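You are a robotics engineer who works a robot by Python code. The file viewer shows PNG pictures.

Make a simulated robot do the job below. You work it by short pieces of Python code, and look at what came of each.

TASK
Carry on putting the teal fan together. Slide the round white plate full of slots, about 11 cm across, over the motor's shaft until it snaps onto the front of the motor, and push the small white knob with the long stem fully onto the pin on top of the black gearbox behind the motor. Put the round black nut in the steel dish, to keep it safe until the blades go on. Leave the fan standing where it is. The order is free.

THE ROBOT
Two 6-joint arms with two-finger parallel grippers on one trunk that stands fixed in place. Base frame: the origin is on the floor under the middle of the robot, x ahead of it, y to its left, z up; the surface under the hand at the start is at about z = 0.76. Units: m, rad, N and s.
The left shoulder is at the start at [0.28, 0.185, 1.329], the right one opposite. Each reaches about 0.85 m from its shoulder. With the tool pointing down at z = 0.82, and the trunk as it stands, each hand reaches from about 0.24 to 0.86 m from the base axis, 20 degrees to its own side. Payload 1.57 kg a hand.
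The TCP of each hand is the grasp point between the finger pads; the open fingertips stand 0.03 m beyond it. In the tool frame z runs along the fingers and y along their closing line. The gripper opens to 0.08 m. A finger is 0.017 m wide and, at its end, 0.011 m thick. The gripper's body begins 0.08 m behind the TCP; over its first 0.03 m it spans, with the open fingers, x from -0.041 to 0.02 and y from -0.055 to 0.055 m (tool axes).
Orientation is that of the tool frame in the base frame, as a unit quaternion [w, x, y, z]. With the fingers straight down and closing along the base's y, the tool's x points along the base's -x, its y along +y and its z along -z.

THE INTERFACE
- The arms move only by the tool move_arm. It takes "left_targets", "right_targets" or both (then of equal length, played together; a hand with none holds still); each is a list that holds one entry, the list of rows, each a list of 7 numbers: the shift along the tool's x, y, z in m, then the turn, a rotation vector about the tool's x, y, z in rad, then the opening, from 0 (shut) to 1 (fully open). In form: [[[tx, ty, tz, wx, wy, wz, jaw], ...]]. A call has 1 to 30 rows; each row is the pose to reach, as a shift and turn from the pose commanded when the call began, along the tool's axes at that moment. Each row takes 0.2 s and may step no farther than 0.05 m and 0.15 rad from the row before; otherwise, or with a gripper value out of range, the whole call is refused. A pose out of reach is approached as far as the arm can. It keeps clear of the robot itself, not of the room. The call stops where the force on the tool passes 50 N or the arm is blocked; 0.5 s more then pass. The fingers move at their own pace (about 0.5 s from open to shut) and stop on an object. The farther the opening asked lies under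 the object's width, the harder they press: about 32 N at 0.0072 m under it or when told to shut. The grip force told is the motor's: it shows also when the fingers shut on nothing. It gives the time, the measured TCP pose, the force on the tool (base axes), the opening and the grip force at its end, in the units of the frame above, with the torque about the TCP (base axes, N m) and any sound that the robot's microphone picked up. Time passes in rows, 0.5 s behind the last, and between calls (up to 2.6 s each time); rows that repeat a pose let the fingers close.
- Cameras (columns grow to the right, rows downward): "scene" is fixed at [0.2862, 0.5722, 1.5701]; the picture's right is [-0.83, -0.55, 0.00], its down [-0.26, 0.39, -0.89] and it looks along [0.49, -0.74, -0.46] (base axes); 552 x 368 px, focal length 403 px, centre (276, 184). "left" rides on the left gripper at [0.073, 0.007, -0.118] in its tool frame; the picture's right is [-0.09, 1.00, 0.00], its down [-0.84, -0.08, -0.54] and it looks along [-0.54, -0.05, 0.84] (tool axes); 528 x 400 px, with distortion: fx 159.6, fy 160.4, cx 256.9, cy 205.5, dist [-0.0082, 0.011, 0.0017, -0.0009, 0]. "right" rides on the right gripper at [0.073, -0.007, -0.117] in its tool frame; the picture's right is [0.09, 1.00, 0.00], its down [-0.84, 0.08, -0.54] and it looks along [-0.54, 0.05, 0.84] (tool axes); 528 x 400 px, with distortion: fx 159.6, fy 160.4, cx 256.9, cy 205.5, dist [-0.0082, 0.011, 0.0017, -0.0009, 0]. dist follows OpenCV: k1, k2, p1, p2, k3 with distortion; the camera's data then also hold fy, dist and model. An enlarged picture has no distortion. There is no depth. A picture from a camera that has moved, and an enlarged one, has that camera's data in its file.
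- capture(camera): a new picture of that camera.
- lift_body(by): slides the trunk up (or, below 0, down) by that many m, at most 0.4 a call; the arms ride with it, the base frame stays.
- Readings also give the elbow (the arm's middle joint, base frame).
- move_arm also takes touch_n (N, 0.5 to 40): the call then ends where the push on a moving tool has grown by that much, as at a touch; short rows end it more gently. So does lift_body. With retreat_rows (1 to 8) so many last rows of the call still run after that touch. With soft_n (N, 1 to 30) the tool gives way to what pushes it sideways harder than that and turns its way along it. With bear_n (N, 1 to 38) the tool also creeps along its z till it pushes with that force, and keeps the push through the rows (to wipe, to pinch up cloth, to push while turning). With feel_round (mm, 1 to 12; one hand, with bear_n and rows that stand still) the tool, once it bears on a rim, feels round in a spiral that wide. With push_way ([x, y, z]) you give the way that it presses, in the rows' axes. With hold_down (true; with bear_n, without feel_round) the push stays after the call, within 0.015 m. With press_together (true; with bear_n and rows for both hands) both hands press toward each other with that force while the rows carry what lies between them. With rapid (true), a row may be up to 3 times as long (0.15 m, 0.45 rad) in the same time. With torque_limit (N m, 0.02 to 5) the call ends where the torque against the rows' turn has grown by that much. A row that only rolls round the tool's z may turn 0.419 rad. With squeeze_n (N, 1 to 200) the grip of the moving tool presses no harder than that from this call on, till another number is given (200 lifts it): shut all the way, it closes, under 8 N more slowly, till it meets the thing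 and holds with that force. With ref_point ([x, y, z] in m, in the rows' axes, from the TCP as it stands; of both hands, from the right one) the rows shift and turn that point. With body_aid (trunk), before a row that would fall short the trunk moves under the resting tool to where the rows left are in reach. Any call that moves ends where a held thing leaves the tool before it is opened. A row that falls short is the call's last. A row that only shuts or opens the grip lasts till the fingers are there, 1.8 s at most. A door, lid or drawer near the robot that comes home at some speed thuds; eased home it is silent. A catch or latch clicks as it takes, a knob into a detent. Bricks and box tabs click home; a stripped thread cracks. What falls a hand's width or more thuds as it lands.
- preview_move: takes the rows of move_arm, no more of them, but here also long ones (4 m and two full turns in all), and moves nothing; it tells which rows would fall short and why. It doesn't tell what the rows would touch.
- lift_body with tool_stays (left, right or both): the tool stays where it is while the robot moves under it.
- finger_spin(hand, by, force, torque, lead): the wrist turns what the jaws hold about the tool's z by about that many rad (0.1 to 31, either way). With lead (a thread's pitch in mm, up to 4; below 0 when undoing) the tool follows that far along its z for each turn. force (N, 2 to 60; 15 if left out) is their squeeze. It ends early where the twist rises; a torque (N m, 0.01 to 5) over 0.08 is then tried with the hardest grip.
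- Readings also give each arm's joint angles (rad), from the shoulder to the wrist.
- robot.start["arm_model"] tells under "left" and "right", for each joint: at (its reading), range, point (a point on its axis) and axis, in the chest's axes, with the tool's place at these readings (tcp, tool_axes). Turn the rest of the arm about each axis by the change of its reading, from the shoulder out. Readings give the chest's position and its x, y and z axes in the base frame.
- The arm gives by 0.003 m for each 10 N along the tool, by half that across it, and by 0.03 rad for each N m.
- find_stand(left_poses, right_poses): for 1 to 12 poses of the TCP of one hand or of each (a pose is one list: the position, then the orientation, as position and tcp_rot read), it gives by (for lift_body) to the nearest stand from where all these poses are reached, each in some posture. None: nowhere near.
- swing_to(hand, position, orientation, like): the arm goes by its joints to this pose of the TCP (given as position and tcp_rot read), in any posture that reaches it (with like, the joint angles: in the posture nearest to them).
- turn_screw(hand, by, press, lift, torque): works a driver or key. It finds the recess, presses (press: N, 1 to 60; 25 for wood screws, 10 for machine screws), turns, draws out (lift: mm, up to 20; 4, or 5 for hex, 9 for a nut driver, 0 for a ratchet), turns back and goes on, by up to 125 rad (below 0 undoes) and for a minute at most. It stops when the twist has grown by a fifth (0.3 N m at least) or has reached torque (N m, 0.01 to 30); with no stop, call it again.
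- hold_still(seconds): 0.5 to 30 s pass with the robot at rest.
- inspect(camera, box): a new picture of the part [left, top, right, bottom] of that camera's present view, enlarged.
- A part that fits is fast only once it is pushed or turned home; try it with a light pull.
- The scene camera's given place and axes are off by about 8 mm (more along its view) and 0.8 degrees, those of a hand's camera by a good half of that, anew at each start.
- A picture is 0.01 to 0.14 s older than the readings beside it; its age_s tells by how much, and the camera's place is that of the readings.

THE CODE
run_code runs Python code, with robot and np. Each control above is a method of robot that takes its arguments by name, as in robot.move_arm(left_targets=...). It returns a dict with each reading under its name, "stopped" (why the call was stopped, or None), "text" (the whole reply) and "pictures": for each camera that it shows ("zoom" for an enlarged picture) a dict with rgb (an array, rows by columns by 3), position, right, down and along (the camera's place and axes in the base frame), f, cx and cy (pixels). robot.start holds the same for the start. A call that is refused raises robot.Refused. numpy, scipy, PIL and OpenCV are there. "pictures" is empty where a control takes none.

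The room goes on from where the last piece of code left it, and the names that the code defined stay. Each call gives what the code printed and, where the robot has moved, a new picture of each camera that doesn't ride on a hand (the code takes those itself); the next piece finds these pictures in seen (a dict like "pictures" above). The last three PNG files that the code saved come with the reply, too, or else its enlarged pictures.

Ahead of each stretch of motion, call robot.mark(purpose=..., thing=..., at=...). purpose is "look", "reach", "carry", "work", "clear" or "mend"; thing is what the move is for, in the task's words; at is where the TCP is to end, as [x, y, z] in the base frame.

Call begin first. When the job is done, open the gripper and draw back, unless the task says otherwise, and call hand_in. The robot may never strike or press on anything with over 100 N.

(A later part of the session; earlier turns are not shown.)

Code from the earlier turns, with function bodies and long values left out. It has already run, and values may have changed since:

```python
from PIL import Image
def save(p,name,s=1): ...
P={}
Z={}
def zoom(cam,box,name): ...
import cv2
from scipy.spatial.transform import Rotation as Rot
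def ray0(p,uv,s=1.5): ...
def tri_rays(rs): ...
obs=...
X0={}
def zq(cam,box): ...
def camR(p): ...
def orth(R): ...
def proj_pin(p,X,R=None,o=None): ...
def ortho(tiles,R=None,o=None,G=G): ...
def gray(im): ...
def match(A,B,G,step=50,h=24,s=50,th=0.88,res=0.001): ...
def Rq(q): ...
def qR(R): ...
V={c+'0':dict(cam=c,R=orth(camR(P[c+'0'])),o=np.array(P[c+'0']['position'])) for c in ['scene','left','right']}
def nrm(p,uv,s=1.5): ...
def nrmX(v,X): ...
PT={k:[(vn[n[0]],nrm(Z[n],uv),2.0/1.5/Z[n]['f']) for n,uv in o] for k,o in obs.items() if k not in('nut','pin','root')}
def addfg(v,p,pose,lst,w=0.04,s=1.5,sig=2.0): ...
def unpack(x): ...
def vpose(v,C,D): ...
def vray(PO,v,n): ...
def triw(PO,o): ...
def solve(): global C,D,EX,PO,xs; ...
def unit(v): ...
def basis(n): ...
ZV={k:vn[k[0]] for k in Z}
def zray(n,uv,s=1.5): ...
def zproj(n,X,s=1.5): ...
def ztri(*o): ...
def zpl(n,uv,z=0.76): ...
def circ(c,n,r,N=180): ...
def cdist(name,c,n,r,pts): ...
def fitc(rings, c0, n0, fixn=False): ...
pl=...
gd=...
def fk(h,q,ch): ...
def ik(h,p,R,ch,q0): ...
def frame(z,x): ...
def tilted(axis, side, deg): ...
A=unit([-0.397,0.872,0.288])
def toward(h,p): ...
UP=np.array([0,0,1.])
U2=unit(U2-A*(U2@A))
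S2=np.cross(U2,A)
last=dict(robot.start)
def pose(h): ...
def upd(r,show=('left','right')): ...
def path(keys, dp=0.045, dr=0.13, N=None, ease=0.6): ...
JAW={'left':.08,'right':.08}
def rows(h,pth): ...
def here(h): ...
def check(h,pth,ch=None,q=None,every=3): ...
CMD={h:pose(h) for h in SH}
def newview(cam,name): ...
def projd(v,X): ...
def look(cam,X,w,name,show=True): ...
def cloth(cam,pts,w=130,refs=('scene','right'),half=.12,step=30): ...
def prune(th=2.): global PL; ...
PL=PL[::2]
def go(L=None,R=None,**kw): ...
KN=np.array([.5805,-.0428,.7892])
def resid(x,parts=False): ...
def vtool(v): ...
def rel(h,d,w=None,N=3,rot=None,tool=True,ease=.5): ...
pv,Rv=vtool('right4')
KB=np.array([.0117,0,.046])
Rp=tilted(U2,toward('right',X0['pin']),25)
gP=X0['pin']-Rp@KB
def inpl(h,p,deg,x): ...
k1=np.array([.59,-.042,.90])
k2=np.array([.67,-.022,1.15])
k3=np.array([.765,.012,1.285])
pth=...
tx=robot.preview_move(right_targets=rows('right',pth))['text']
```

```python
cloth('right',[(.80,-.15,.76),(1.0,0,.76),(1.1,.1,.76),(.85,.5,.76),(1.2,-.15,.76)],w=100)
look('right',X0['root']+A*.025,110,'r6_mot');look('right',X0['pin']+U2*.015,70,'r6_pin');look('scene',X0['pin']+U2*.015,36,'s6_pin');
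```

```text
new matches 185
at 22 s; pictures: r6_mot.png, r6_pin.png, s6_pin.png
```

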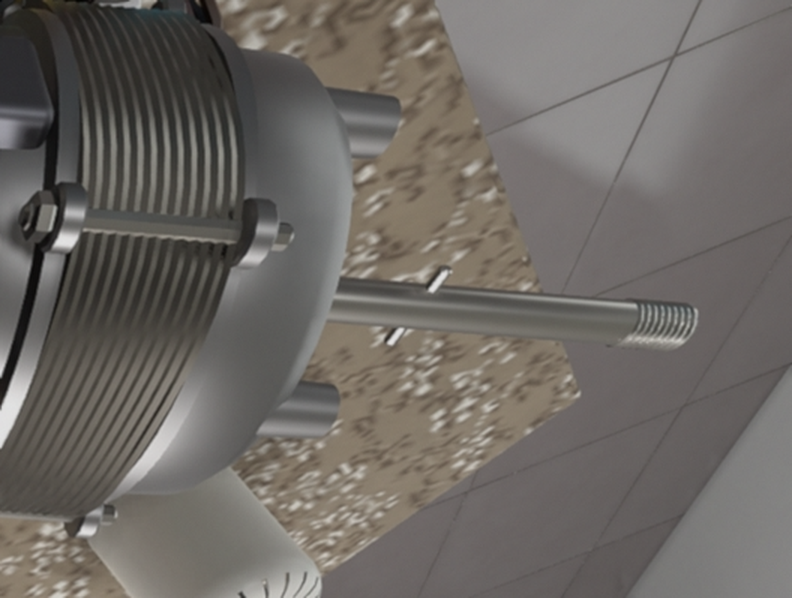

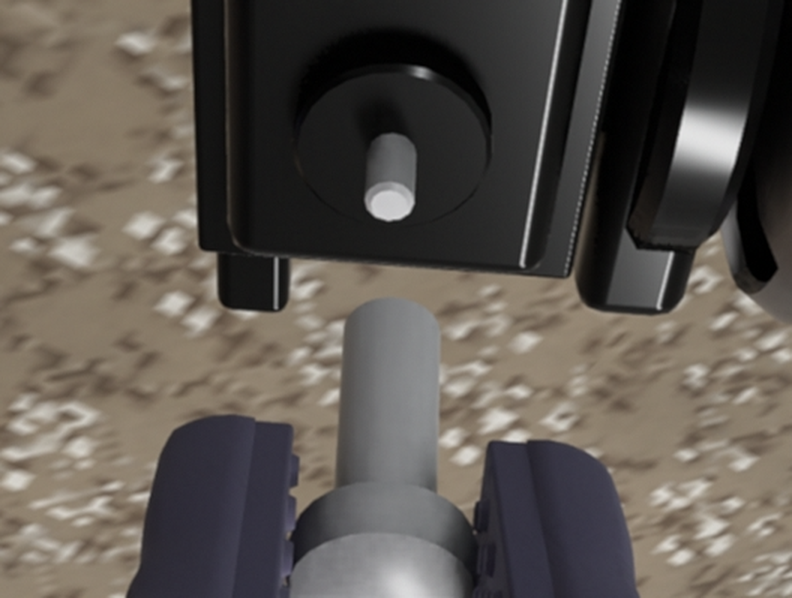

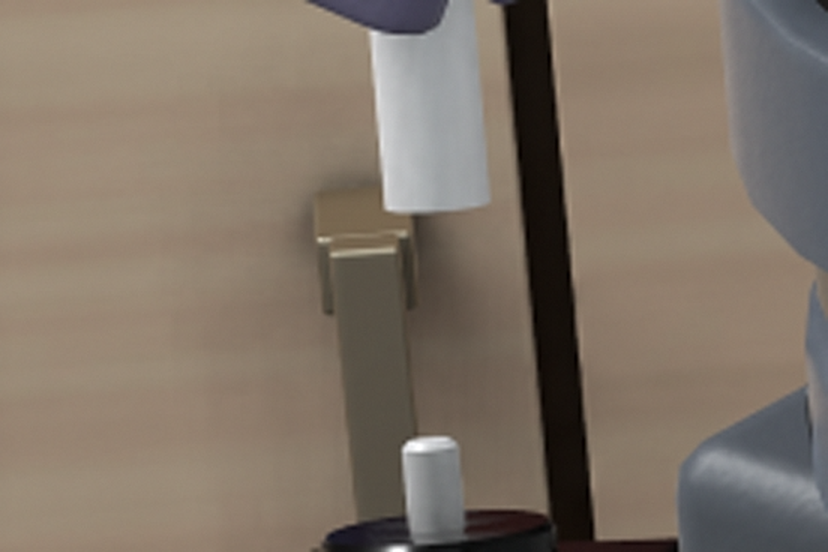

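```python
from scipy.ndimage import map_coordinates, gaussian_filter1d
PL=PL[:-185]+PL[-185::3]
PT['pin']=[(ZV[n],nrm(Z[n],uv),1.5/1.5/Z[n]['f']) for n,uv in[('s6_pin',(430.5,440)),('r6_pin',(389,205))]]
PT['tip'].append(('right6',nrm(Z['r6_mot'],(690,327)),3/1.5/Z['r6_mot']['f']))
PT['bolt'].append(('right6',nrm(Z['r6_mot'],(290,235)),3/1.5/Z['r6_mot']['f']))
solve();prune();print(D['right6'])
def edge(n,uv,dirn,L=7,s=1.5):
    im=np.asarray(Z[n]['rgb']).astype(float);d=unit(dirn);tt=np.arange(-L,L+.01,.25);pr=0
    for o in(-2,0,2):
        q=(np.array(uv)+o*np.array([-d[1],d[0]])+np.outer(tt,d)+.5)/s-.5
        pr=pr+np.array([map_coordinates(im[...,c],[q[:,1],q[:,0]],order=1,mode='nearest') for c in range(3)])
    g=np.linalg.norm(gaussian_filter1d(pr,4,axis=1,order=1),axis=0);return np.array(uv)+d*tt[g.argmax()]
def axplane(n,e1,e2,N=12):
    ns=[]
    for a,b in(e1,e2):
        a,b=np.array(a,float),np.array(b,float);d=unit(b-a)
        pts=np.array([edge(n,a+(b-a)*t,[-d[1],d[0]],5) for t in np.linspace(0,1,N)])
        vx,vy,x0,y0=cv2.fitLine(pts.astype(np.float32),cv2.DIST_HUBER,0.5,.01,.01).ravel();dd=np.array([vx,vy])*np.sign(vx*d[0]+vy*d[1])
        o,r1=zray(n,np.array([x0,y0])-30*dd);_,r2=zray(n,np.array([x0,y0])+30*dd);ns.append(unit(np.cross(r1,r2)))
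    return o,unit(ns[0]+ns[1]),np.arccos(ns[0]@ns[1])
def axis2(pls,near,dirn):
    Nn=np.array([p[1] for p in pls]);d=np.linalg.svd(Nn)[2][-1];d*=np.sign(d@dirn)
    x=np.linalg.lstsq(np.vstack([Nn,dirn]),np.r_[[p[1]@p[0] for p in pls],dirn@near],rcond=None)[0]
    return x,d,[round(float(p[2]*np.linalg.norm(np.cross(x-p[0],d))),4) for p in pls]
PIN=triw(PO,PT['pin']);print('pin top',PIN)
px,pd,pw=axis2([axplane('s6_pin',((403,455),(407,515)),((459,455),(463,505))),axplane('r6_pin',((368,155),(365,195)),((417,155),(415,195)))],PIN,U2);print(px,pd,pw)
disc=fitc([(.011,0,{'r6_pin':[(294,145),(492,145),(395,77),(330,205),(450,205)],'s_pin':[(260,308),(491,289),(370,320),(430,312),(400,276)]})],PIN-U2*.009,U2,fixn=True);print('disc',disc,(PIN-disc[0])@np.array([A,S2,U2]).T)
kb0=ztri(('s6_pin',(438,206)),('r6_pin',(392,332)));print(kb0)
kx,kd,kw=axis2([axplane('s6_pin',((371,45),(384,180)),((476,30),(490,195))),axplane('r6_pin',((343,345),(337,475)),((440,345),(437,475)))],kb0[0],U2);print(kx,kd,kw)
MF=np.array([A,S2,U2]).T;print('stem bottom rel pin',(kx-px)@MF,'stem dir',kd@MF,'pin dir',pd@MF)
for k in PT:X0[k]=triw(PO,PT[k])
print(unit(X0['post_top']-X0['post_bot'])@MF,unit(X0['post_near']-X0['post_far'])@MF)
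sx,sd_,sw=axis2([axplane('r6_mot',((345,279),(630,299)),((335,322),(615,343))),axplane('r_motor',((455,329),(715,316)),((455,353),(715,341))),axplane('l_motor',((535,317),(665,291)),((520,353),(670,327)))],X0['tip'],A);print('shaft',sx,sd_,sw,X0['tip'])
pv,Rv=vtool('right6');print(pv,(kx-pv)@Rv,kd@Rv)
```

```text
scene [-0.0009  0.0062 -0.0104 -0.0018  0.0059 -0.0042] +- [0.0011 0.0009 0.0011 0.0004 0.0014 0.0007]
left [ 0.0002  0.0038 -0.0082 -0.001   0.0003 -0.0089] +- [0.0009 0.001  0.0013 0.0028 0.0029 0.0032]
right [ 0.      0.0048  0.0006 -0.0026  0.004   0.0054] +- [0.0007 0.0008 0.0009 0.0015 0.0019 0.0017]
ex [ 0.0013 -0.0003  0.0006  0.0002 -0.      0.    ] [0.0011 0.0004 0.0004 0.0009]
[0.24, 0.13, 0.16, 0.25] [2.04, 2.02, 0.98, 1.1]
[ 0.0004 -0.0004 -0.0001  0.0011  0.0001  0.0016]
pin top [0.8306 0.0502 1.1987]
[0.8307 0.0503 1.1987] [ 0.2221 -0.2112  0.9519] [0.022, 0.0039]
disc (array([0.8288, 0.0522, 1.1905]), array([ 0.2115, -0.2184,  0.9527]), array([0.0103]), array([-0.]), 4.264829525787049) [-0.0001  0.      0.0087]
(array([0.8322, 0.0449, 1.2195]), [0.03, 0.03])
[0.8323 0.045  1.2195] [ 0.2068 -0.2198  0.9534] [0.0092, 0.0079]
stem bottom rel pin [0.0007 0.003  0.0212] stem dir [0.0008 0.0049 1.    ] pin dir [ 0.0018 -0.0126  0.9999]
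[0.0106 0.0022 0.9999] [0.005 1.    0.006]
shaft [0.7434 0.2322 1.2172] [-0.3874  0.8776  0.2822] [0.0093, 0.0073, 0.0083] [0.7429 0.2317 1.218 ]
[0.8333 0.0303 1.2658] [0.011  0.0001 0.0473] [-0.419  -0.0006 -0.908 ]
at 22 s; pictures: none, as the robot has not moved
```

```python
r=go(R=rel('right',MF@[-.0007,-.003,-.0182],N=4,tool=False))
newview('right','right7');look('right',PIN+U2*.006,70,'r7_pin');look('scene',PIN+U2*.006,36,'s7_pin');
```

```text
stopped: None t 23.5 chest 1.1789
right [0.8356, 0.0376, 1.2475] F [-0.1, 0.4, -0.3] T [-0.01, 0.03, 0.03] w 0.0158 g 31.8 q [-0.264, 0.703, 0.0, 0.834, 0.326, 1.318, -0.131]
right joints allow a turn about the tool's z of [3.142, -2.793]
right err mm [4.6 2.2 1.4] rad [-0.001  0.002  0.002]
at 24 s; pictures: scene, r7_pin.png, s7_pin.png
```

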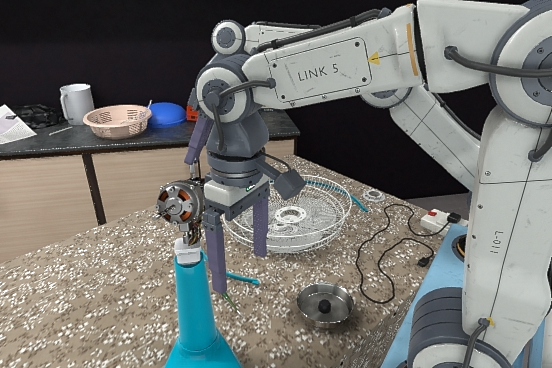

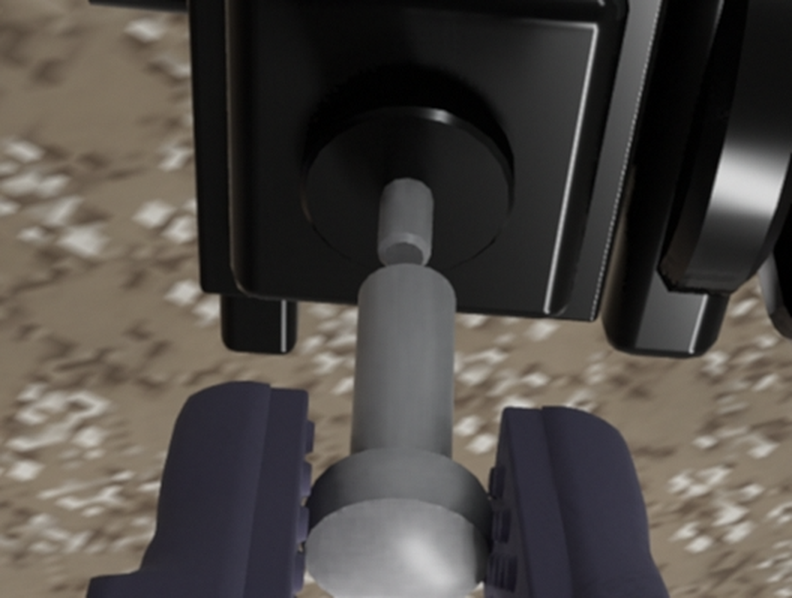

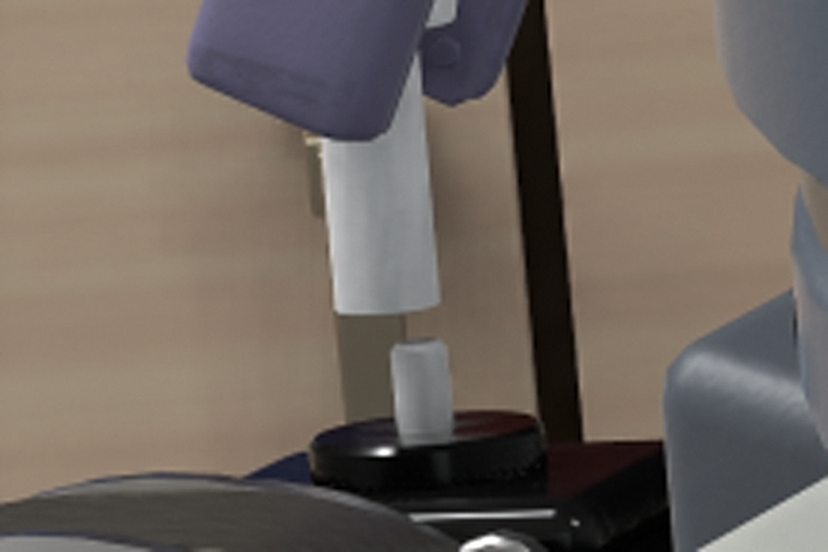

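```python
def fixview(v,n,uv,X):
    # shift the view sideways so that a known point falls on its ray
    o,d=zray(n,uv);e=(X-o)-d*((X-o)@d);PO[v]=(PO[v][0],PO[v][1]+e);return e
print(fixview('right7','r7_pin',(403.5,259),PIN))
k=ztri(('s7_pin',(388,309)),('r7_pin',(407,297)));print(k,(k[0]-PIN)@MF)
print(V['right7']['o']-V['right6']['o'])
del V['right7']
newview('right','right8');print(V['right8']['o']-V['right6']['o']);del V['right8']
look('right',PIN+U2*.006,70,'r8_pin');look('scene',PIN+U2*.006,36,'s8_pin');
```

```text
[-0.0001 -0.0006 -0.0004]
(array([0.833 , 0.0511, 1.2015]), [0.17, 0.2]) [ 0.0006 -0.0023  0.003 ]
[-0.0003  0.0068 -0.0172]
[-0.0003  0.0068 -0.0172]
at 24 s; pictures: r8_pin.png, s8_pin.png
```

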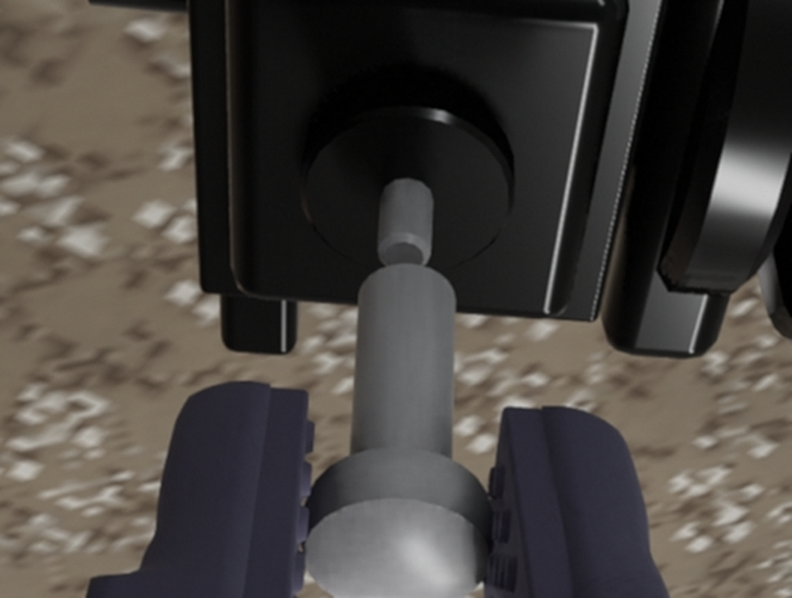

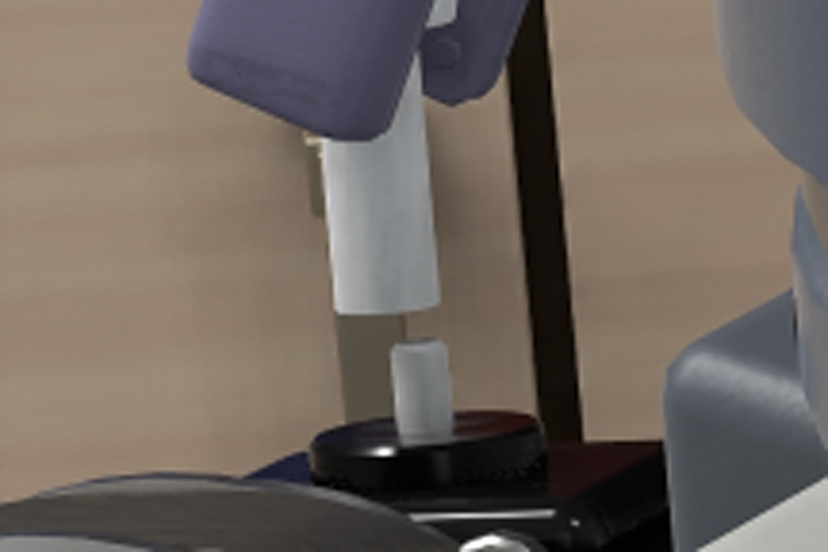

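```python
def snap(h,name):
    newview(h,name);VX[name]=V.pop(name)
VX={}
r=go(R=rel('right',MF@[-.0005,.0024,-.001],N=2,tool=False))
snap('right','right9');look('right',PIN+U2*.006,70,'r9_pin');look('scene',PIN+U2*.006,36,'s9_pin');
```

```text
stopped: None t 24.3 chest 1.1789
right [0.8316, 0.0346, 1.2467] F [-1.0, -0.1, -0.7] T [0.01, 0.0, 0.02] w 0.0158 g 31.2 q [-0.262, 0.691, 0.0, 0.859, 0.328, 1.306, -0.138]
right joints allow a turn about the tool's z of [3.142, -2.793]
right err mm [-1.8 -1.7  0.1] rad [ 0.    -0.002 -0.   ]
at 24 s; pictures: scene, r9_pin.png, s9_pin.png
```

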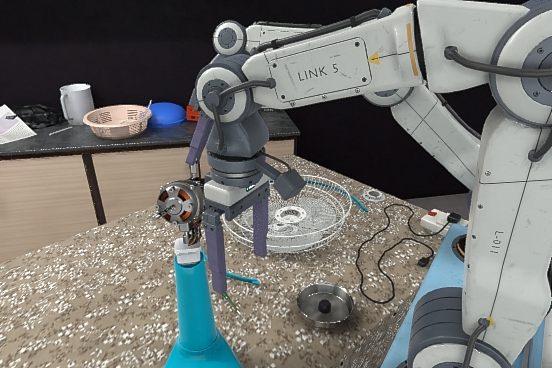

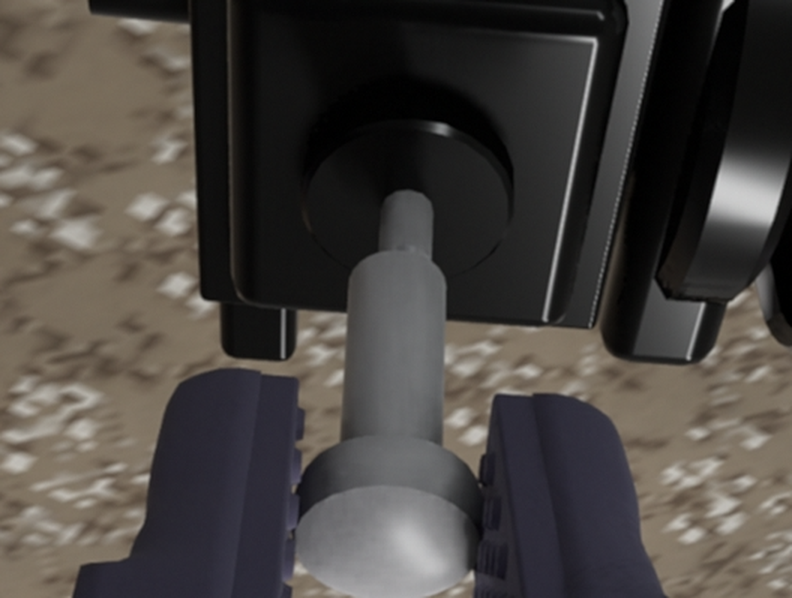

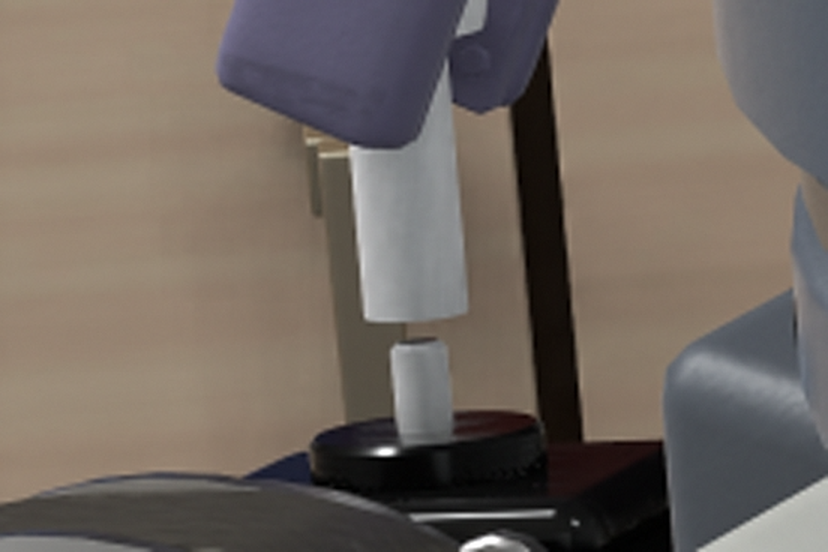

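```python
p,R=CMD['right'];c=p+MF@[.0006,.0003,0]
robot.mark(purpose='work',thing='small white knob',at=(c-U2*.011).tolist())
pth=[(c-U2*d,R,0) for d in np.r_[0,.0005,np.arange(.0015,.0131,.0013)]]
r=go(R=pth,touch_n=5)
print(np.array(last['right_wrist_force'])@MF)
snap('right','right10');look('right',PIN+U2*.006,70,'r10_pin');look('scene',PIN+U2*.006,36,'s10_pin');
```

```text
stopped: None t 27.0 chest 1.1789
right [0.8298, 0.0378, 1.2368] F [1.7, -0.4, 4.2] T [0.04, 0.01, 0.02] w 0.0158 g 31.9 q [-0.267, 0.674, 0.0, 0.923, 0.333, 1.257, -0.15]
right joints allow a turn about the tool's z of [3.142, -2.793]
heard snap
right err mm [1.2 0.2 1.2] rad [ 0.    -0.002 -0.   ]
[ 0.1858 -0.9325  4.4481]
at 27 s; pictures: scene, r10_pin.png, s10_pin.png
```

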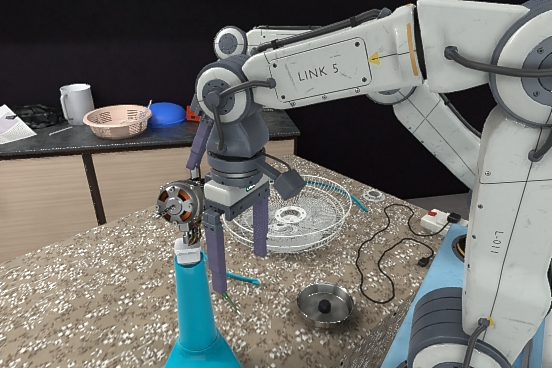

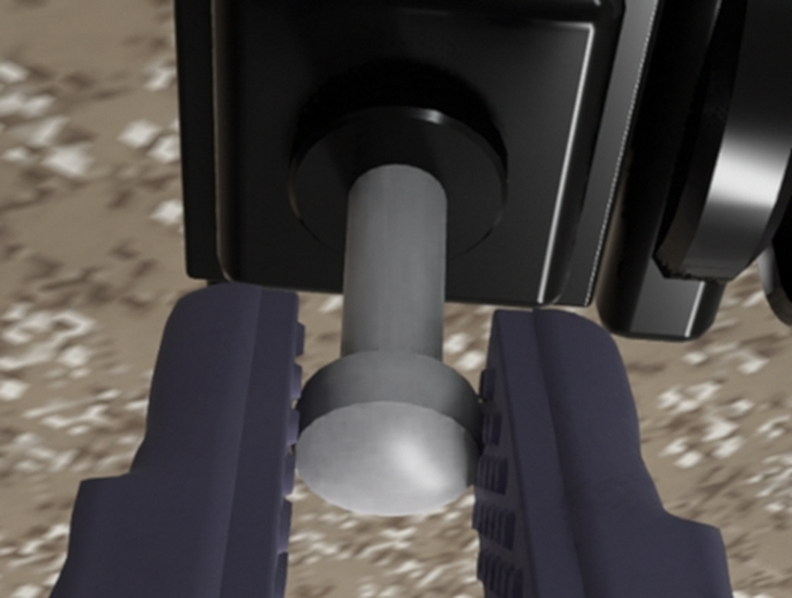

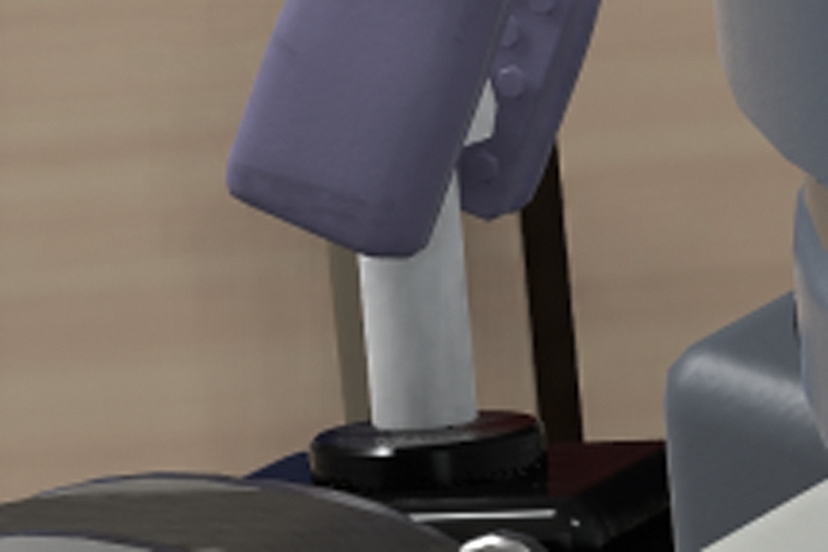

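```python
r=go(R=rel('right',-U2*.002,N=3,tool=False,ease=0),touch_n=6)
print(np.array(last['right_wrist_force'])@MF)
snap('right','right11');look('right',PIN+U2*.006,70,'r11_pin');look('scene',PIN+U2*.006,36,'s11_pin');
```

```text
stopped: None t 27.9 chest 1.179
right [0.8297, 0.0377, 1.2367] F [3.8, -0.8, 6.0] T [0.11, -0.04, 0.09] w 0.0158 g 32.5 q [-0.267, 0.668, 0.0, 0.934, 0.335, 1.248, -0.152]
right joints allow a turn about the tool's z of [3.142, -2.793]
right err mm [ 0.3 -0.5  1.8] rad [ 0.004 -0.005 -0.002]
[-0.478  -2.4568  6.6944]
at 28 s; pictures: scene, r11_pin.png, s11_pin.png
```

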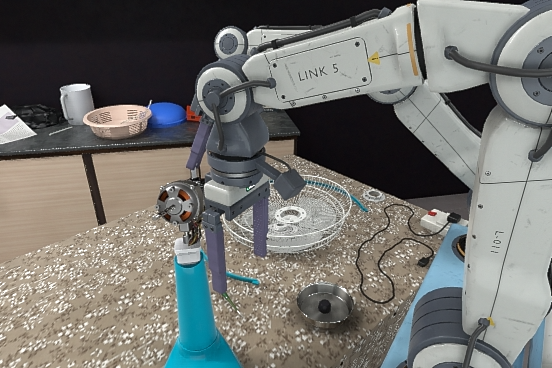

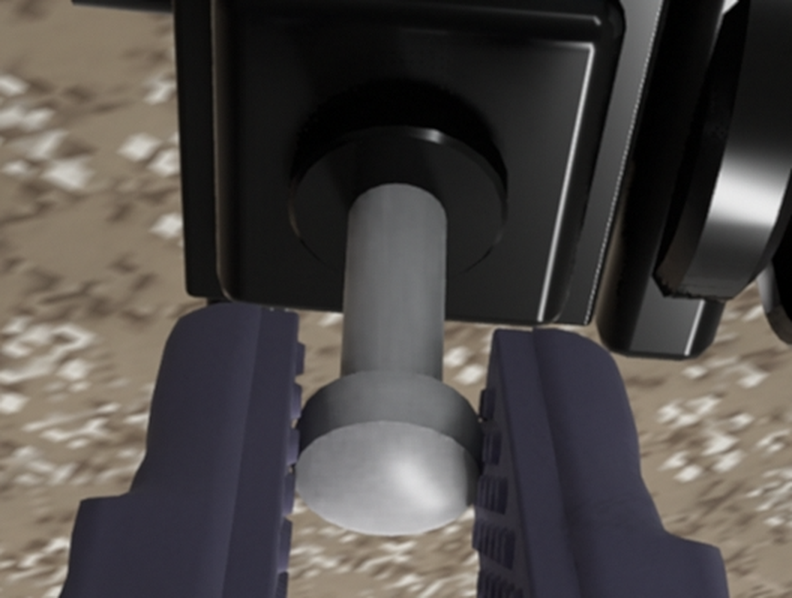

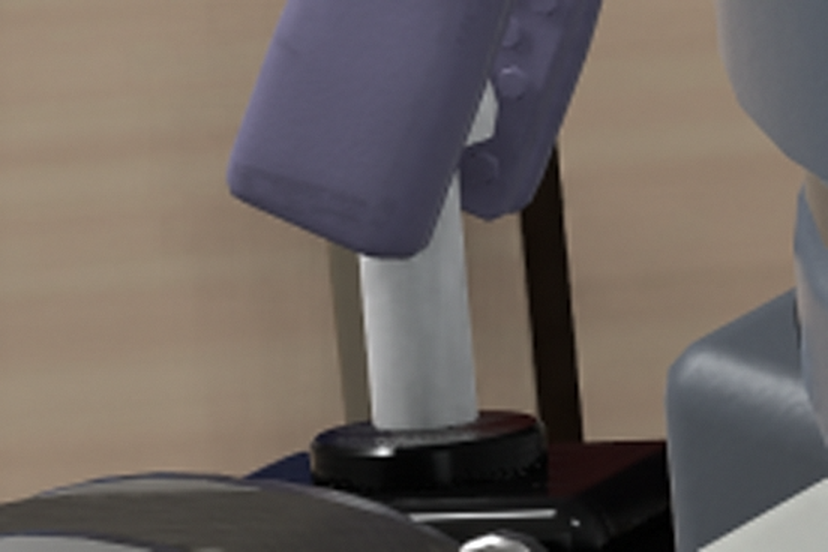

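```python
r=go(R=rel('right',U2*.0058,N=3,tool=False,ease=0))
print(np.array(last['right_wrist_force'])@MF)
snap('right','right12');look('right',PIN-U2*.03,170,'r12_gb');look('scene',PIN+U2*.006,36,'s12_pin');
```

```text
stopped: None t 28.9 chest 1.1787
right [0.8303, 0.0377, 1.237] F [-1.2, 1.3, -1.9] T [0.08, 0.04, 0.09] w 0.0158 g 32.4 q [-0.265, 0.682, 0.0, 0.904, 0.335, 1.274, -0.148]
right joints allow a turn about the tool's z of [3.142, -2.793]
right err mm [-0.6  1.3 -5.2] rad [-0.002  0.01   0.003]
[ 1.0623  0.3156 -2.3477]
at 29 s; pictures: scene, r12_gb.png, s12_pin.png
```

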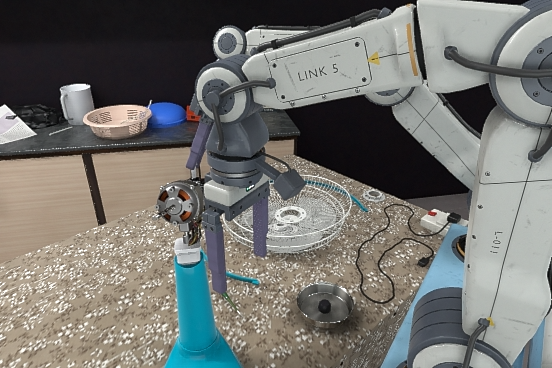

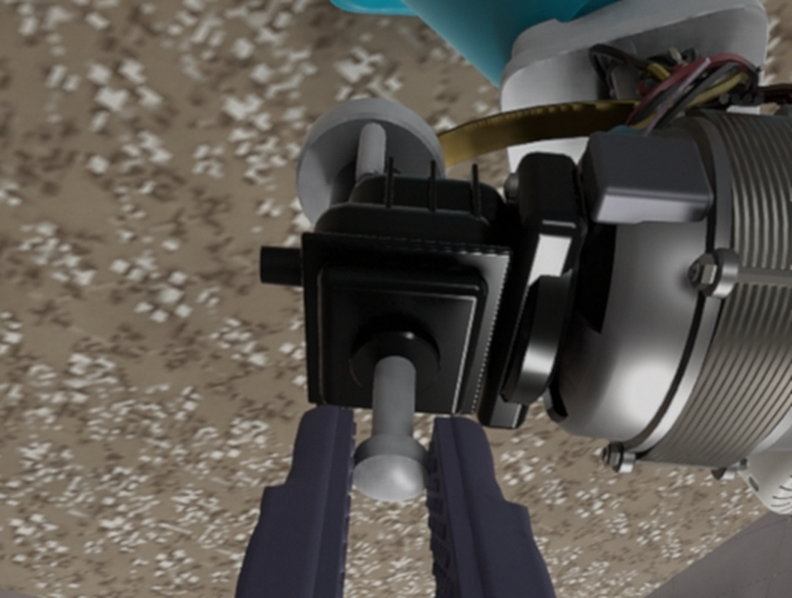

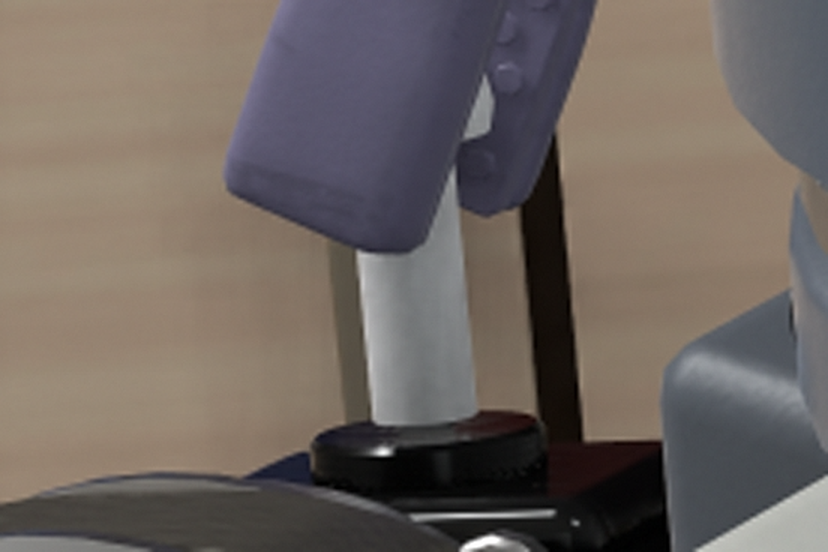

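```python
print(fixview('right12','r12_gb',(395,361),PIN-U2*.0087))
for a,b in[((200,251),(308,402)),((572,277),(476,414))]:
    k=ztri(('r6_pin',a),('r12_gb',b));print((k[0]-PIN)@MF,k[1])
p,R=CMD['right'];c=p-U2*.002;e=c+U2*.035-A*.02
robot.mark(purpose='clear',thing='small white knob',at=e.tolist())
pth=[(c,R,0),(c,R,.03)]+path([(c,R,.03),(c+U2*.024,R,.03),(e,R,.03)],N=5)
r=go(R=pth)
snap('right','right13');look('right',PIN-U2*.02,130,'r13_gb');look('scene',PIN+U2*.006,36,'s13_pin');look('right',pl[0],100,'r13_pl');
```

```text
[ 0.0003 -0.0006 -0.0002]
[-0.0207 -0.0177 -0.0106] [0.02, 0.1]
[ 0.0215 -0.016  -0.0089] [0.01, 0.03]
stopped: None t 30.9 chest 1.1788
right [0.845, 0.0129, 1.2633] F [-0.1, -0.9, -0.5] T [0.0, -0.01, -0.01] w 0.0295 g 0.0 q [-0.213, 0.754, 0.0, 0.684, 0.337, 1.431, -0.147]
right joints allow a turn about the tool's z of [3.142, -2.793]
right err mm [-0.2 -0.2  0.6] rad [0. 0. 0.]
at 31 s; pictures: scene, r13_gb.png, s13_pin.png, r13_pl.png
```

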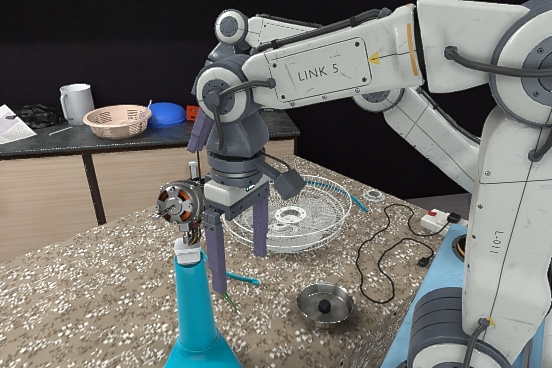

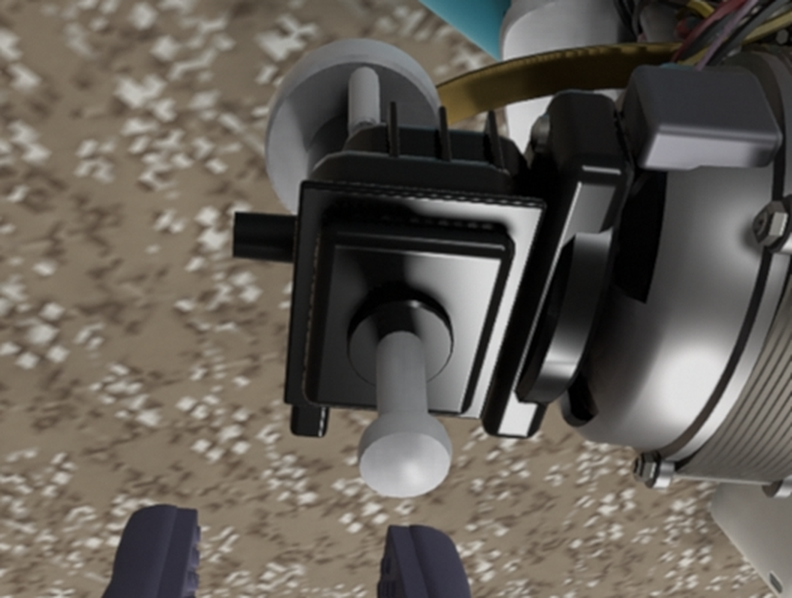

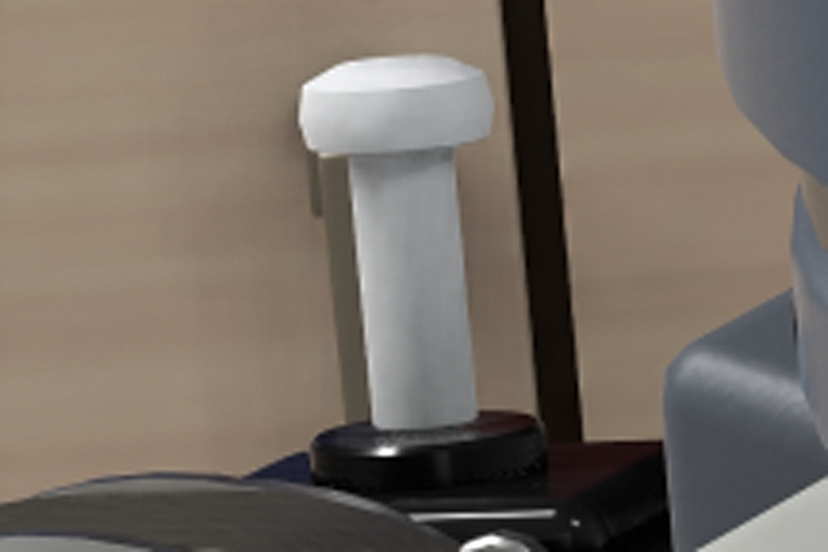

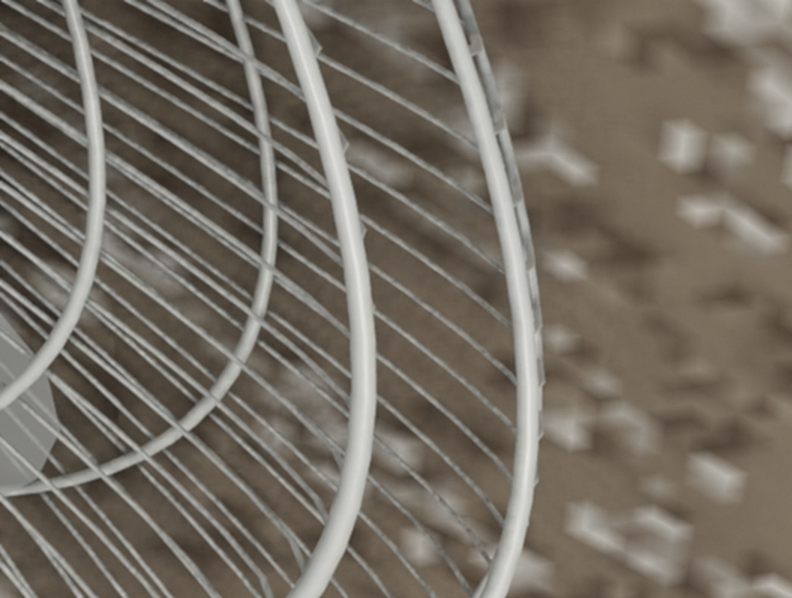

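```python
PLR=[(0.055,0,{'s_pl':[(153,275),(627,268),(200,222),(560,210)],'r_pl':[(246,280),(380,168),(566,350),(440,455),(300,400),(520,225),(290,190)],'l_pl':[(233,190),(300,139),(568,345),(500,393),(450,178),(530,255),(270,275)]}),
(0.022,0.017,{'s_pl':[(290,207),(488,206),(389,238),(389,176)],'r_pl':[(328,330),(390,281),(463,352),(400,403)],'l_pl':[(303,270),(340,245),(444,325),(410,353)]}),
(0.012,0.017,{'s_pl':[(334,205),(444,204),(389,186),(389,223)],'r_pl':[(357,337),(392,310),(434,348),(400,377)],'l_pl':[(333,287),(352,273),(412,317),(392,331)]})]
pl=fitc(PLR,pl[0],pl[1]);print(pl)
B=pl[0]+pl[1]*.0095
Rg=tilted(pl[1],toward('left',B),58.5);print(np.degrees(np.arccos(-Rg[2,2])))
gB=B-Rg[:,2]*.025
pre=gB+UP*.04+toward('left',B)*.025
def inp(h,p,deg): return tilted(UP,toward(h,p),deg)
k1=np.array([.645,.02,1.04])
pth=path([here('left'),(k1,inp('left',k1,14),.075),(pre,inp('left',pre,44),.066)])
check('left',pth,every=2)
ch=np.array(last['chest position'])
def links(h,q):
    p,R,pts=fk(h,q,ch);P_=[pts[1],pts[3],pts[4],pts[5],p-R[:,2]*.1];o=[a+(b-a)*t for a,b in zip(P_[:-1],P_[1:]) for t in np.linspace(0,1,8)]
    return np.array(o+[p+R@[.08,0,-.13],p])
from scipy.spatial.distance import cdist as cd
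def gap(h,pth,q=None,qo=None):
    o='right' if h=='left' else 'left';Lo=links(o,last[o+'_joint angles'] if qo is None else qo);q=last[h+'_joint angles'] if q is None else q;out=[]
    for p,R,w in pth:
        q,_=ik(h,p,R,ch,q);out.append(round(float(cd(links(h,q),Lo).min()),2))
    return out
print(gap('left',pth+[(gB,Rg,0)]))
check('left',[(gB,Rg,0)],q=np.array([-.7,1.5,0,.7,0,.3,0]))
print(robot.preview_move(left_targets=rows('left',pth+[(gB,Rg,0)]))['text'])
for nm,v in[('cam',[.1,.007,-.11]),('body+',[.02,.055,-.08]),('body-',[.02,-.055,-.08]),('finger',[.0085,.035,-.04]),('finger',[.0085,-.035,-.04])]:
    x=gB+Rg@v;print(nm,x,np.linalg.norm(circ(gd[0],gd[1],gd[2][0])-x,axis=1).min())
```

```text
(array([ 0.8544, -0.3266,  0.8396]), array([ 0.142 , -0.1785,  0.9736]), array([0.0549, 0.0229, 0.0127]), array([-0.    ,  0.0145,  0.0154]), 2.178374995142304)
45.55488574389358
0 [0.564 0.23  1.217] [ 0.16 -0.11  2.03  0.    1.21 -0.19] e 0.0 dq 0.06 elb [0.28 0.18 1.51] wr [0.56 0.23 1.44]
2 [0.576 0.192 1.178] [ 0.03 -0.07  2.13  0.01  1.03 -0.15] e 0.0 dq 0.1 elb [0.29 0.18 1.51] wr [0.57 0.19 1.4 ]
4 [0.595 0.14  1.129] [-0.13  0.03  2.21  0.02  0.8  -0.11] e 0.0 dq 0.12 elb [0.33 0.18 1.51] wr [0.57 0.15 1.35]
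6 [0.621 0.076 1.077] [-0.3   0.2   2.22  0.02  0.55 -0.06] e 0.0 dq 0.12 elb [0.38 0.16 1.49] wr [0.58 0.09 1.3 ]
8 [0.652 0.005 1.032] [-0.45  0.39  2.14 -0.01  0.34  0.02] e 0.0 dq 0.1 elb [0.42 0.11 1.47] wr [0.6  0.03 1.25]
10 [ 0.688 -0.069  0.991] [-0.56  0.6   1.98 -0.09  0.19  0.12] e 0.0 dq 0.1 elb [0.46 0.07 1.43] wr [ 0.62 -0.03  1.2 ]
12 [ 0.728 -0.143  0.957] [-0.64  0.8   1.76 -0.2   0.09  0.23] e 0.0 dq 0.12 elb [0.49 0.03 1.38] wr [ 0.64 -0.08  1.16]
14 [ 0.767 -0.209  0.932] [-0.69  0.99  1.5  -0.28  0.05  0.29] e 0.0 dq 0.14 elb [ 0.51 -0.    1.33] wr [ 0.67 -0.13  1.12]
16 [ 0.8   -0.264  0.915] [-0.71  1.17  1.22 -0.11  0.06  0.11] e 0.0 dq 0.14 elb [ 0.52 -0.02  1.28] wr [ 0.69 -0.17  1.09]
18 [ 0.823 -0.3    0.906] [-0.73  1.31  0.97 -0.    0.1   0.  ] e 0.0 dq 0.12 elb [ 0.52 -0.03  1.23] wr [ 0.71 -0.2   1.07]
[0.34, 0.33, 0.31, 0.29, 0.27, 0.25, 0.23, 0.22, 0.2, 0.18, 0.16, 0.14, 0.14, 0.14, 0.14, 0.14, 0.15, 0.16, 0.17, 0.21]
0 [ 0.842 -0.317  0.866] [-0.74  1.54  0.62 -0.19  0.2   0.17] e 0.0 dq 0.19 elb [ 0.52 -0.04  1.15] wr [ 0.72 -0.21  1.02]
every row is in reach
cam [ 0.7356 -0.2131  0.8723] 0.08386583903991032
body+ [ 0.8243 -0.2299  0.9103] 0.054265039537771786
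body- [ 0.7512 -0.312   0.9059] 0.03585555007948108
finger [ 0.8389 -0.2686  0.8897] 0.028978360673369122
finger [ 0.7924 -0.3208  0.8869] 0.040987215792976345
at 31 s; pictures: scene
```

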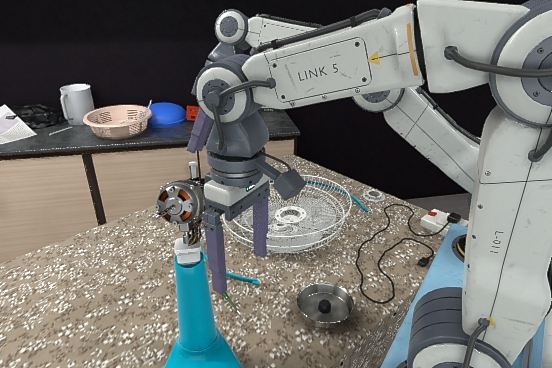

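```python
k1=np.array([.64,.025,.975])
pth=path([here('left'),(k1,inp('left',k1,9),.075),(pre,inp('left',pre,43),.066)])
check('left',pth,every=3);print(gap('left',pth))
tx=robot.preview_move(left_targets=rows('left',pth))['text'];print(tx)
if tx.startswith('every'):
    robot.mark(purpose='reach',thing='round white plate full of slots',at=gB.tolist())
    r=go(L=pth)
    newview('left','left1');save(P['left1'],'a.png',2);look('left',pl[0],120,'l1_pl');look('scene',pl[0],60,'s1_pl');
```

```text
0 [0.563 0.232 1.21 ] [ 0.17 -0.1   2.05 -0.    1.19 -0.19] e 0.0 dq 0.07 elb [0.28 0.18 1.51] wr [0.56 0.23 1.44]
3 [0.58  0.175 1.116] [-0.03  0.05  2.24  0.01  0.83 -0.14] e 0.0 dq 0.14 elb [0.33 0.18 1.51] wr [0.57 0.18 1.34]
6 [0.614 0.085 1.013] [-0.28  0.37  2.26  0.02  0.42 -0.07] e 0.0 dq 0.12 elb [0.43 0.14 1.47] wr [0.59 0.09 1.24]
9 [ 0.664 -0.027  0.955] [-0.51  0.65  2.03 -0.03  0.25  0.05] e 0.0 dq 0.1 elb [0.48 0.07 1.42] wr [ 0.62 -0.    1.17]
12 [ 0.731 -0.15   0.922] [-0.64  0.91  1.67 -0.07  0.13  0.1 ] e 0.0 dq 0.13 elb [0.51 0.02 1.35] wr [ 0.65 -0.09  1.13]
15 [ 0.795 -0.255  0.908] [-0.71  1.16  1.23 -0.04  0.1   0.06] e 0.0 dq 0.15 elb [ 0.52 -0.02  1.28] wr [ 0.69 -0.17  1.09]
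17 [ 0.823 -0.3    0.906] [-0.73  1.31  0.95 -0.    0.13  0.  ] e 0.0 dq 0.13 elb [ 0.52 -0.03  1.23] wr [ 0.71 -0.2   1.07]
[0.35, 0.33, 0.31, 0.29, 0.28, 0.26, 0.25, 0.22, 0.2, 0.17, 0.16, 0.15, 0.14, 0.14, 0.14, 0.15, 0.16, 0.17]
every row is in reach
stopped: None t 35.3 chest 1.1789
left [0.8244, -0.3012, 0.9064] F [0.5, -0.5, -0.5] T [0.0, 0.04, 0.0] w 0.0664 g 0.0 q [-0.731, 1.319, 0.0, 0.929, -0.026, 0.143, 0.026]
left joints allow a turn about the tool's z of [3.142, -2.967]
left err mm [ 1.1 -0.8  0.1] rad [ 0.003 -0.002  0.   ]
at 35 s; pictures: scene, a.png, l1_pl.png, s1_pl.png
```

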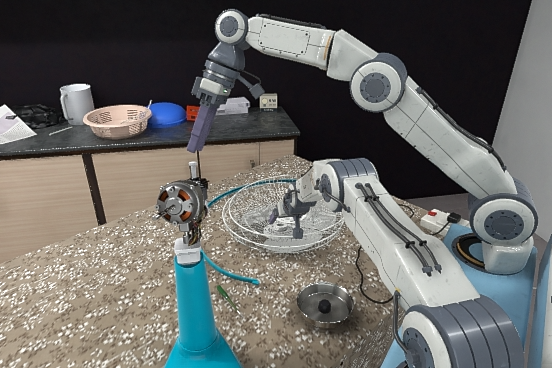

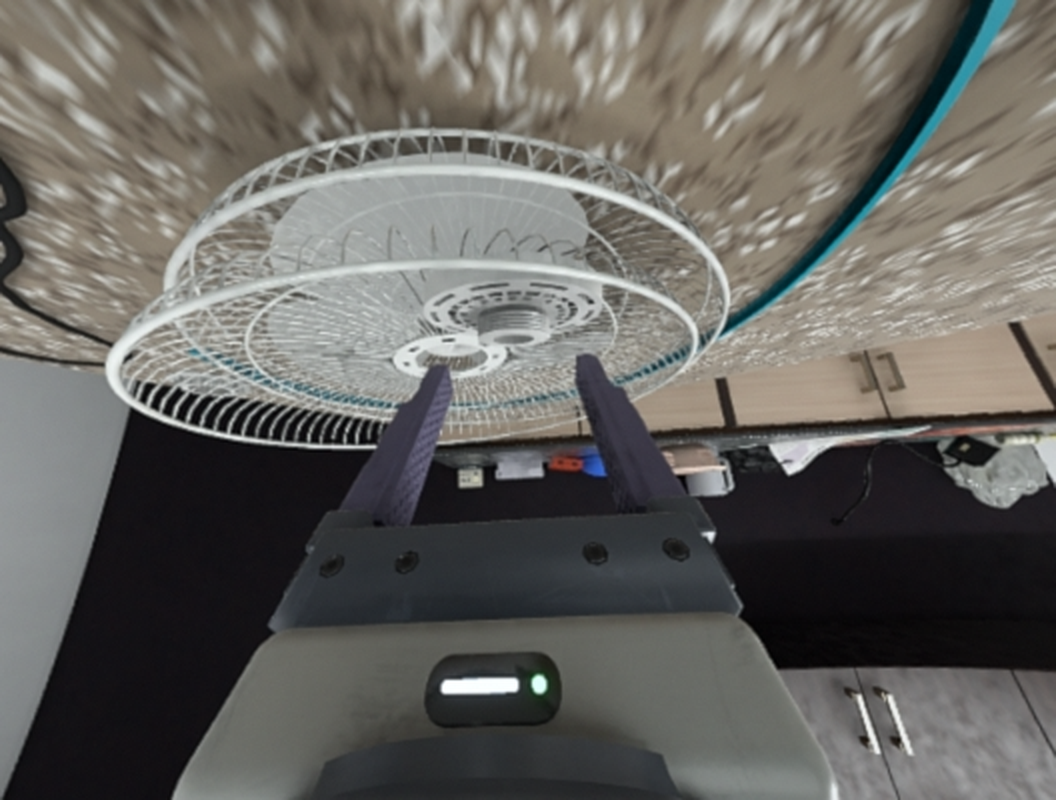

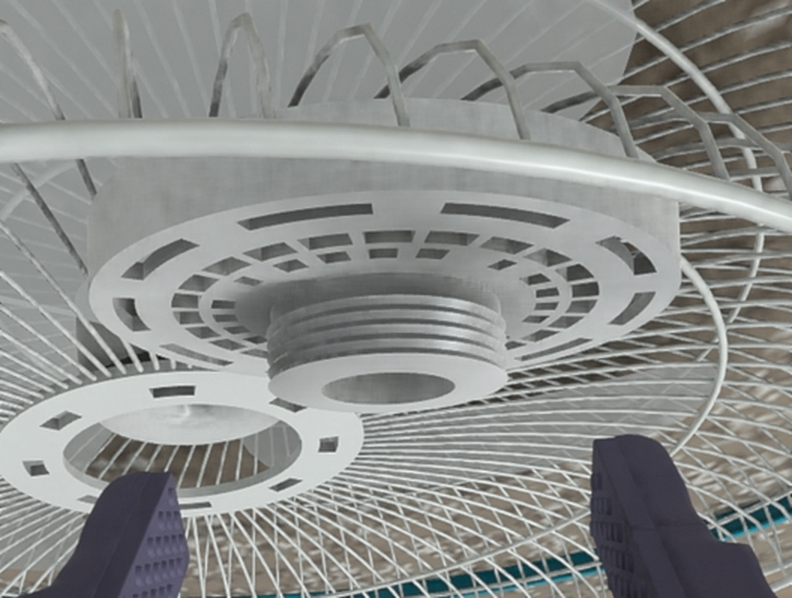

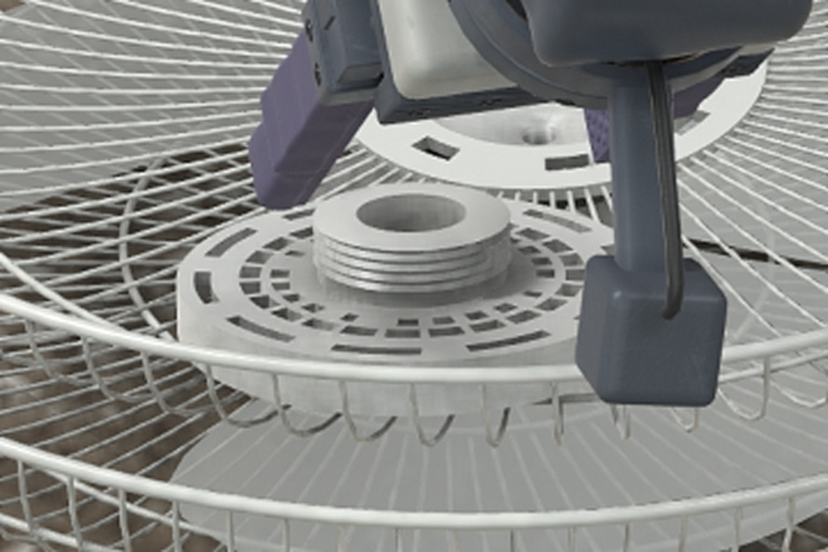

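```python
keep={k:PO[k] for k in PO if k not in V}
cloth('left',[(.70,-.3,.76),(.82,-.18,.76),(.92,-.15,.76),(.66,-.42,.76),(.95,-.05,.76)],w=170)
PT['boss'].append(('left1',nrm(Z['l1_pl'],(388,388)),3/1.5/Z['l1_pl']['f']))
solve();prune();PO.update(keep);print(D['left1'])
PLR[0][2]['l1_pl']=[(90,298),(681,272),(400,190),(200,221),(600,218),(140,347),(620,338),(540,368),(300,198),(500,195)]
PLR[1][2]['l1_pl']=[(269,385),(508,376),(390,353),(390,413),(320,362),(460,357)]
PLR[2][2]['l1_pl']=[(321,390),(455,385),(388,371),(388,405)]
PLR.append((.055,-.02,{'l1_pl':[(380,98),(470,101),(560,116),(290,107),(88,212)],'s_pl':[(290,398),(390,407),(490,402),(215,375)]}))
PLR.append((.022,0,{'l1_pl':[(385,272),(320,280),(450,277),(275,302),(498,295)]}))
pl=fitc(PLR,pl[0],pl[1]);print(pl)
pv,Rv=vtool('left1');print(pv-CMD['left'][0],Rot.from_matrix(Rv@CMD['left'][1].T).as_rotvec())
def overlay(n,curves,name=None):
    im=np.array(Image.fromarray(np.asarray(Z[n]['rgb']).astype(np.uint8)).resize((int(Z[n]['rgb'].shape[1]*1.5),int(Z[n]['rgb'].shape[0]*1.5)),Image.LANCZOS))
    for c in curves:
        for q in zproj(n,np.atleast_2d(c)):
            if np.all(np.abs(q)<5000):cv2.circle(im,(int(round(q[0])),int(round(q[1]))),1,(255,0,0),-1)
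    Image.fromarray(im).save((name or n)+'.png')
fc=[pv+Rv@np.array([.0081*x,y*(last['left_width']/2+t),.03]) for x in(-1,1) for y in(-1,1) for t in(.00085,.008)]
cv_=[circ(pl[0]+h*pl[1],pl[1],r_,60) for r_,h in zip(pl[2],pl[3])]
overlay('l1_pl',cv_+fc);overlay('s1_pl',cv_+fc)
```

```text
new matches 36
scene [-0.001   0.006  -0.0106 -0.0016  0.0064 -0.0041] +- [0.001  0.0009 0.001  0.0004 0.0012 0.0007]
left [ 0.0009  0.0034 -0.0086 -0.0004  0.0006 -0.0084] +- [0.0008 0.001  0.001  0.0025 0.0024 0.0023]
right [ 0.      0.0049  0.0001 -0.0025  0.0036  0.0056] +- [0.0007 0.0008 0.0009 0.0015 0.0018 0.0016]
ex [ 0.0017 -0.0003  0.0007  0.      0.      0.    ] [0.0011 0.0004 0.0004 0.0008]
[0.25, 0.13, 0.16, 0.31] [2.16, 3.9, 1.0, 0.96]
[ 0.0006 -0.0005 -0.0001  0.0007  0.0008  0.0003]
(array([ 0.8539, -0.3266,  0.841 ]), array([ 0.1457, -0.1864,  0.9716]), array([0.0548, 0.0229, 0.0128, 0.0549, 0.0221]), array([ 0.    ,  0.0141,  0.0147, -0.013 , -0.    ]), 2.2271300046771403)
[-0.0004 -0.0004  0.0025] [0.0012 0.0026 0.0004]
at 35 s; pictures: l1_pl.png, s1_pl.png
```

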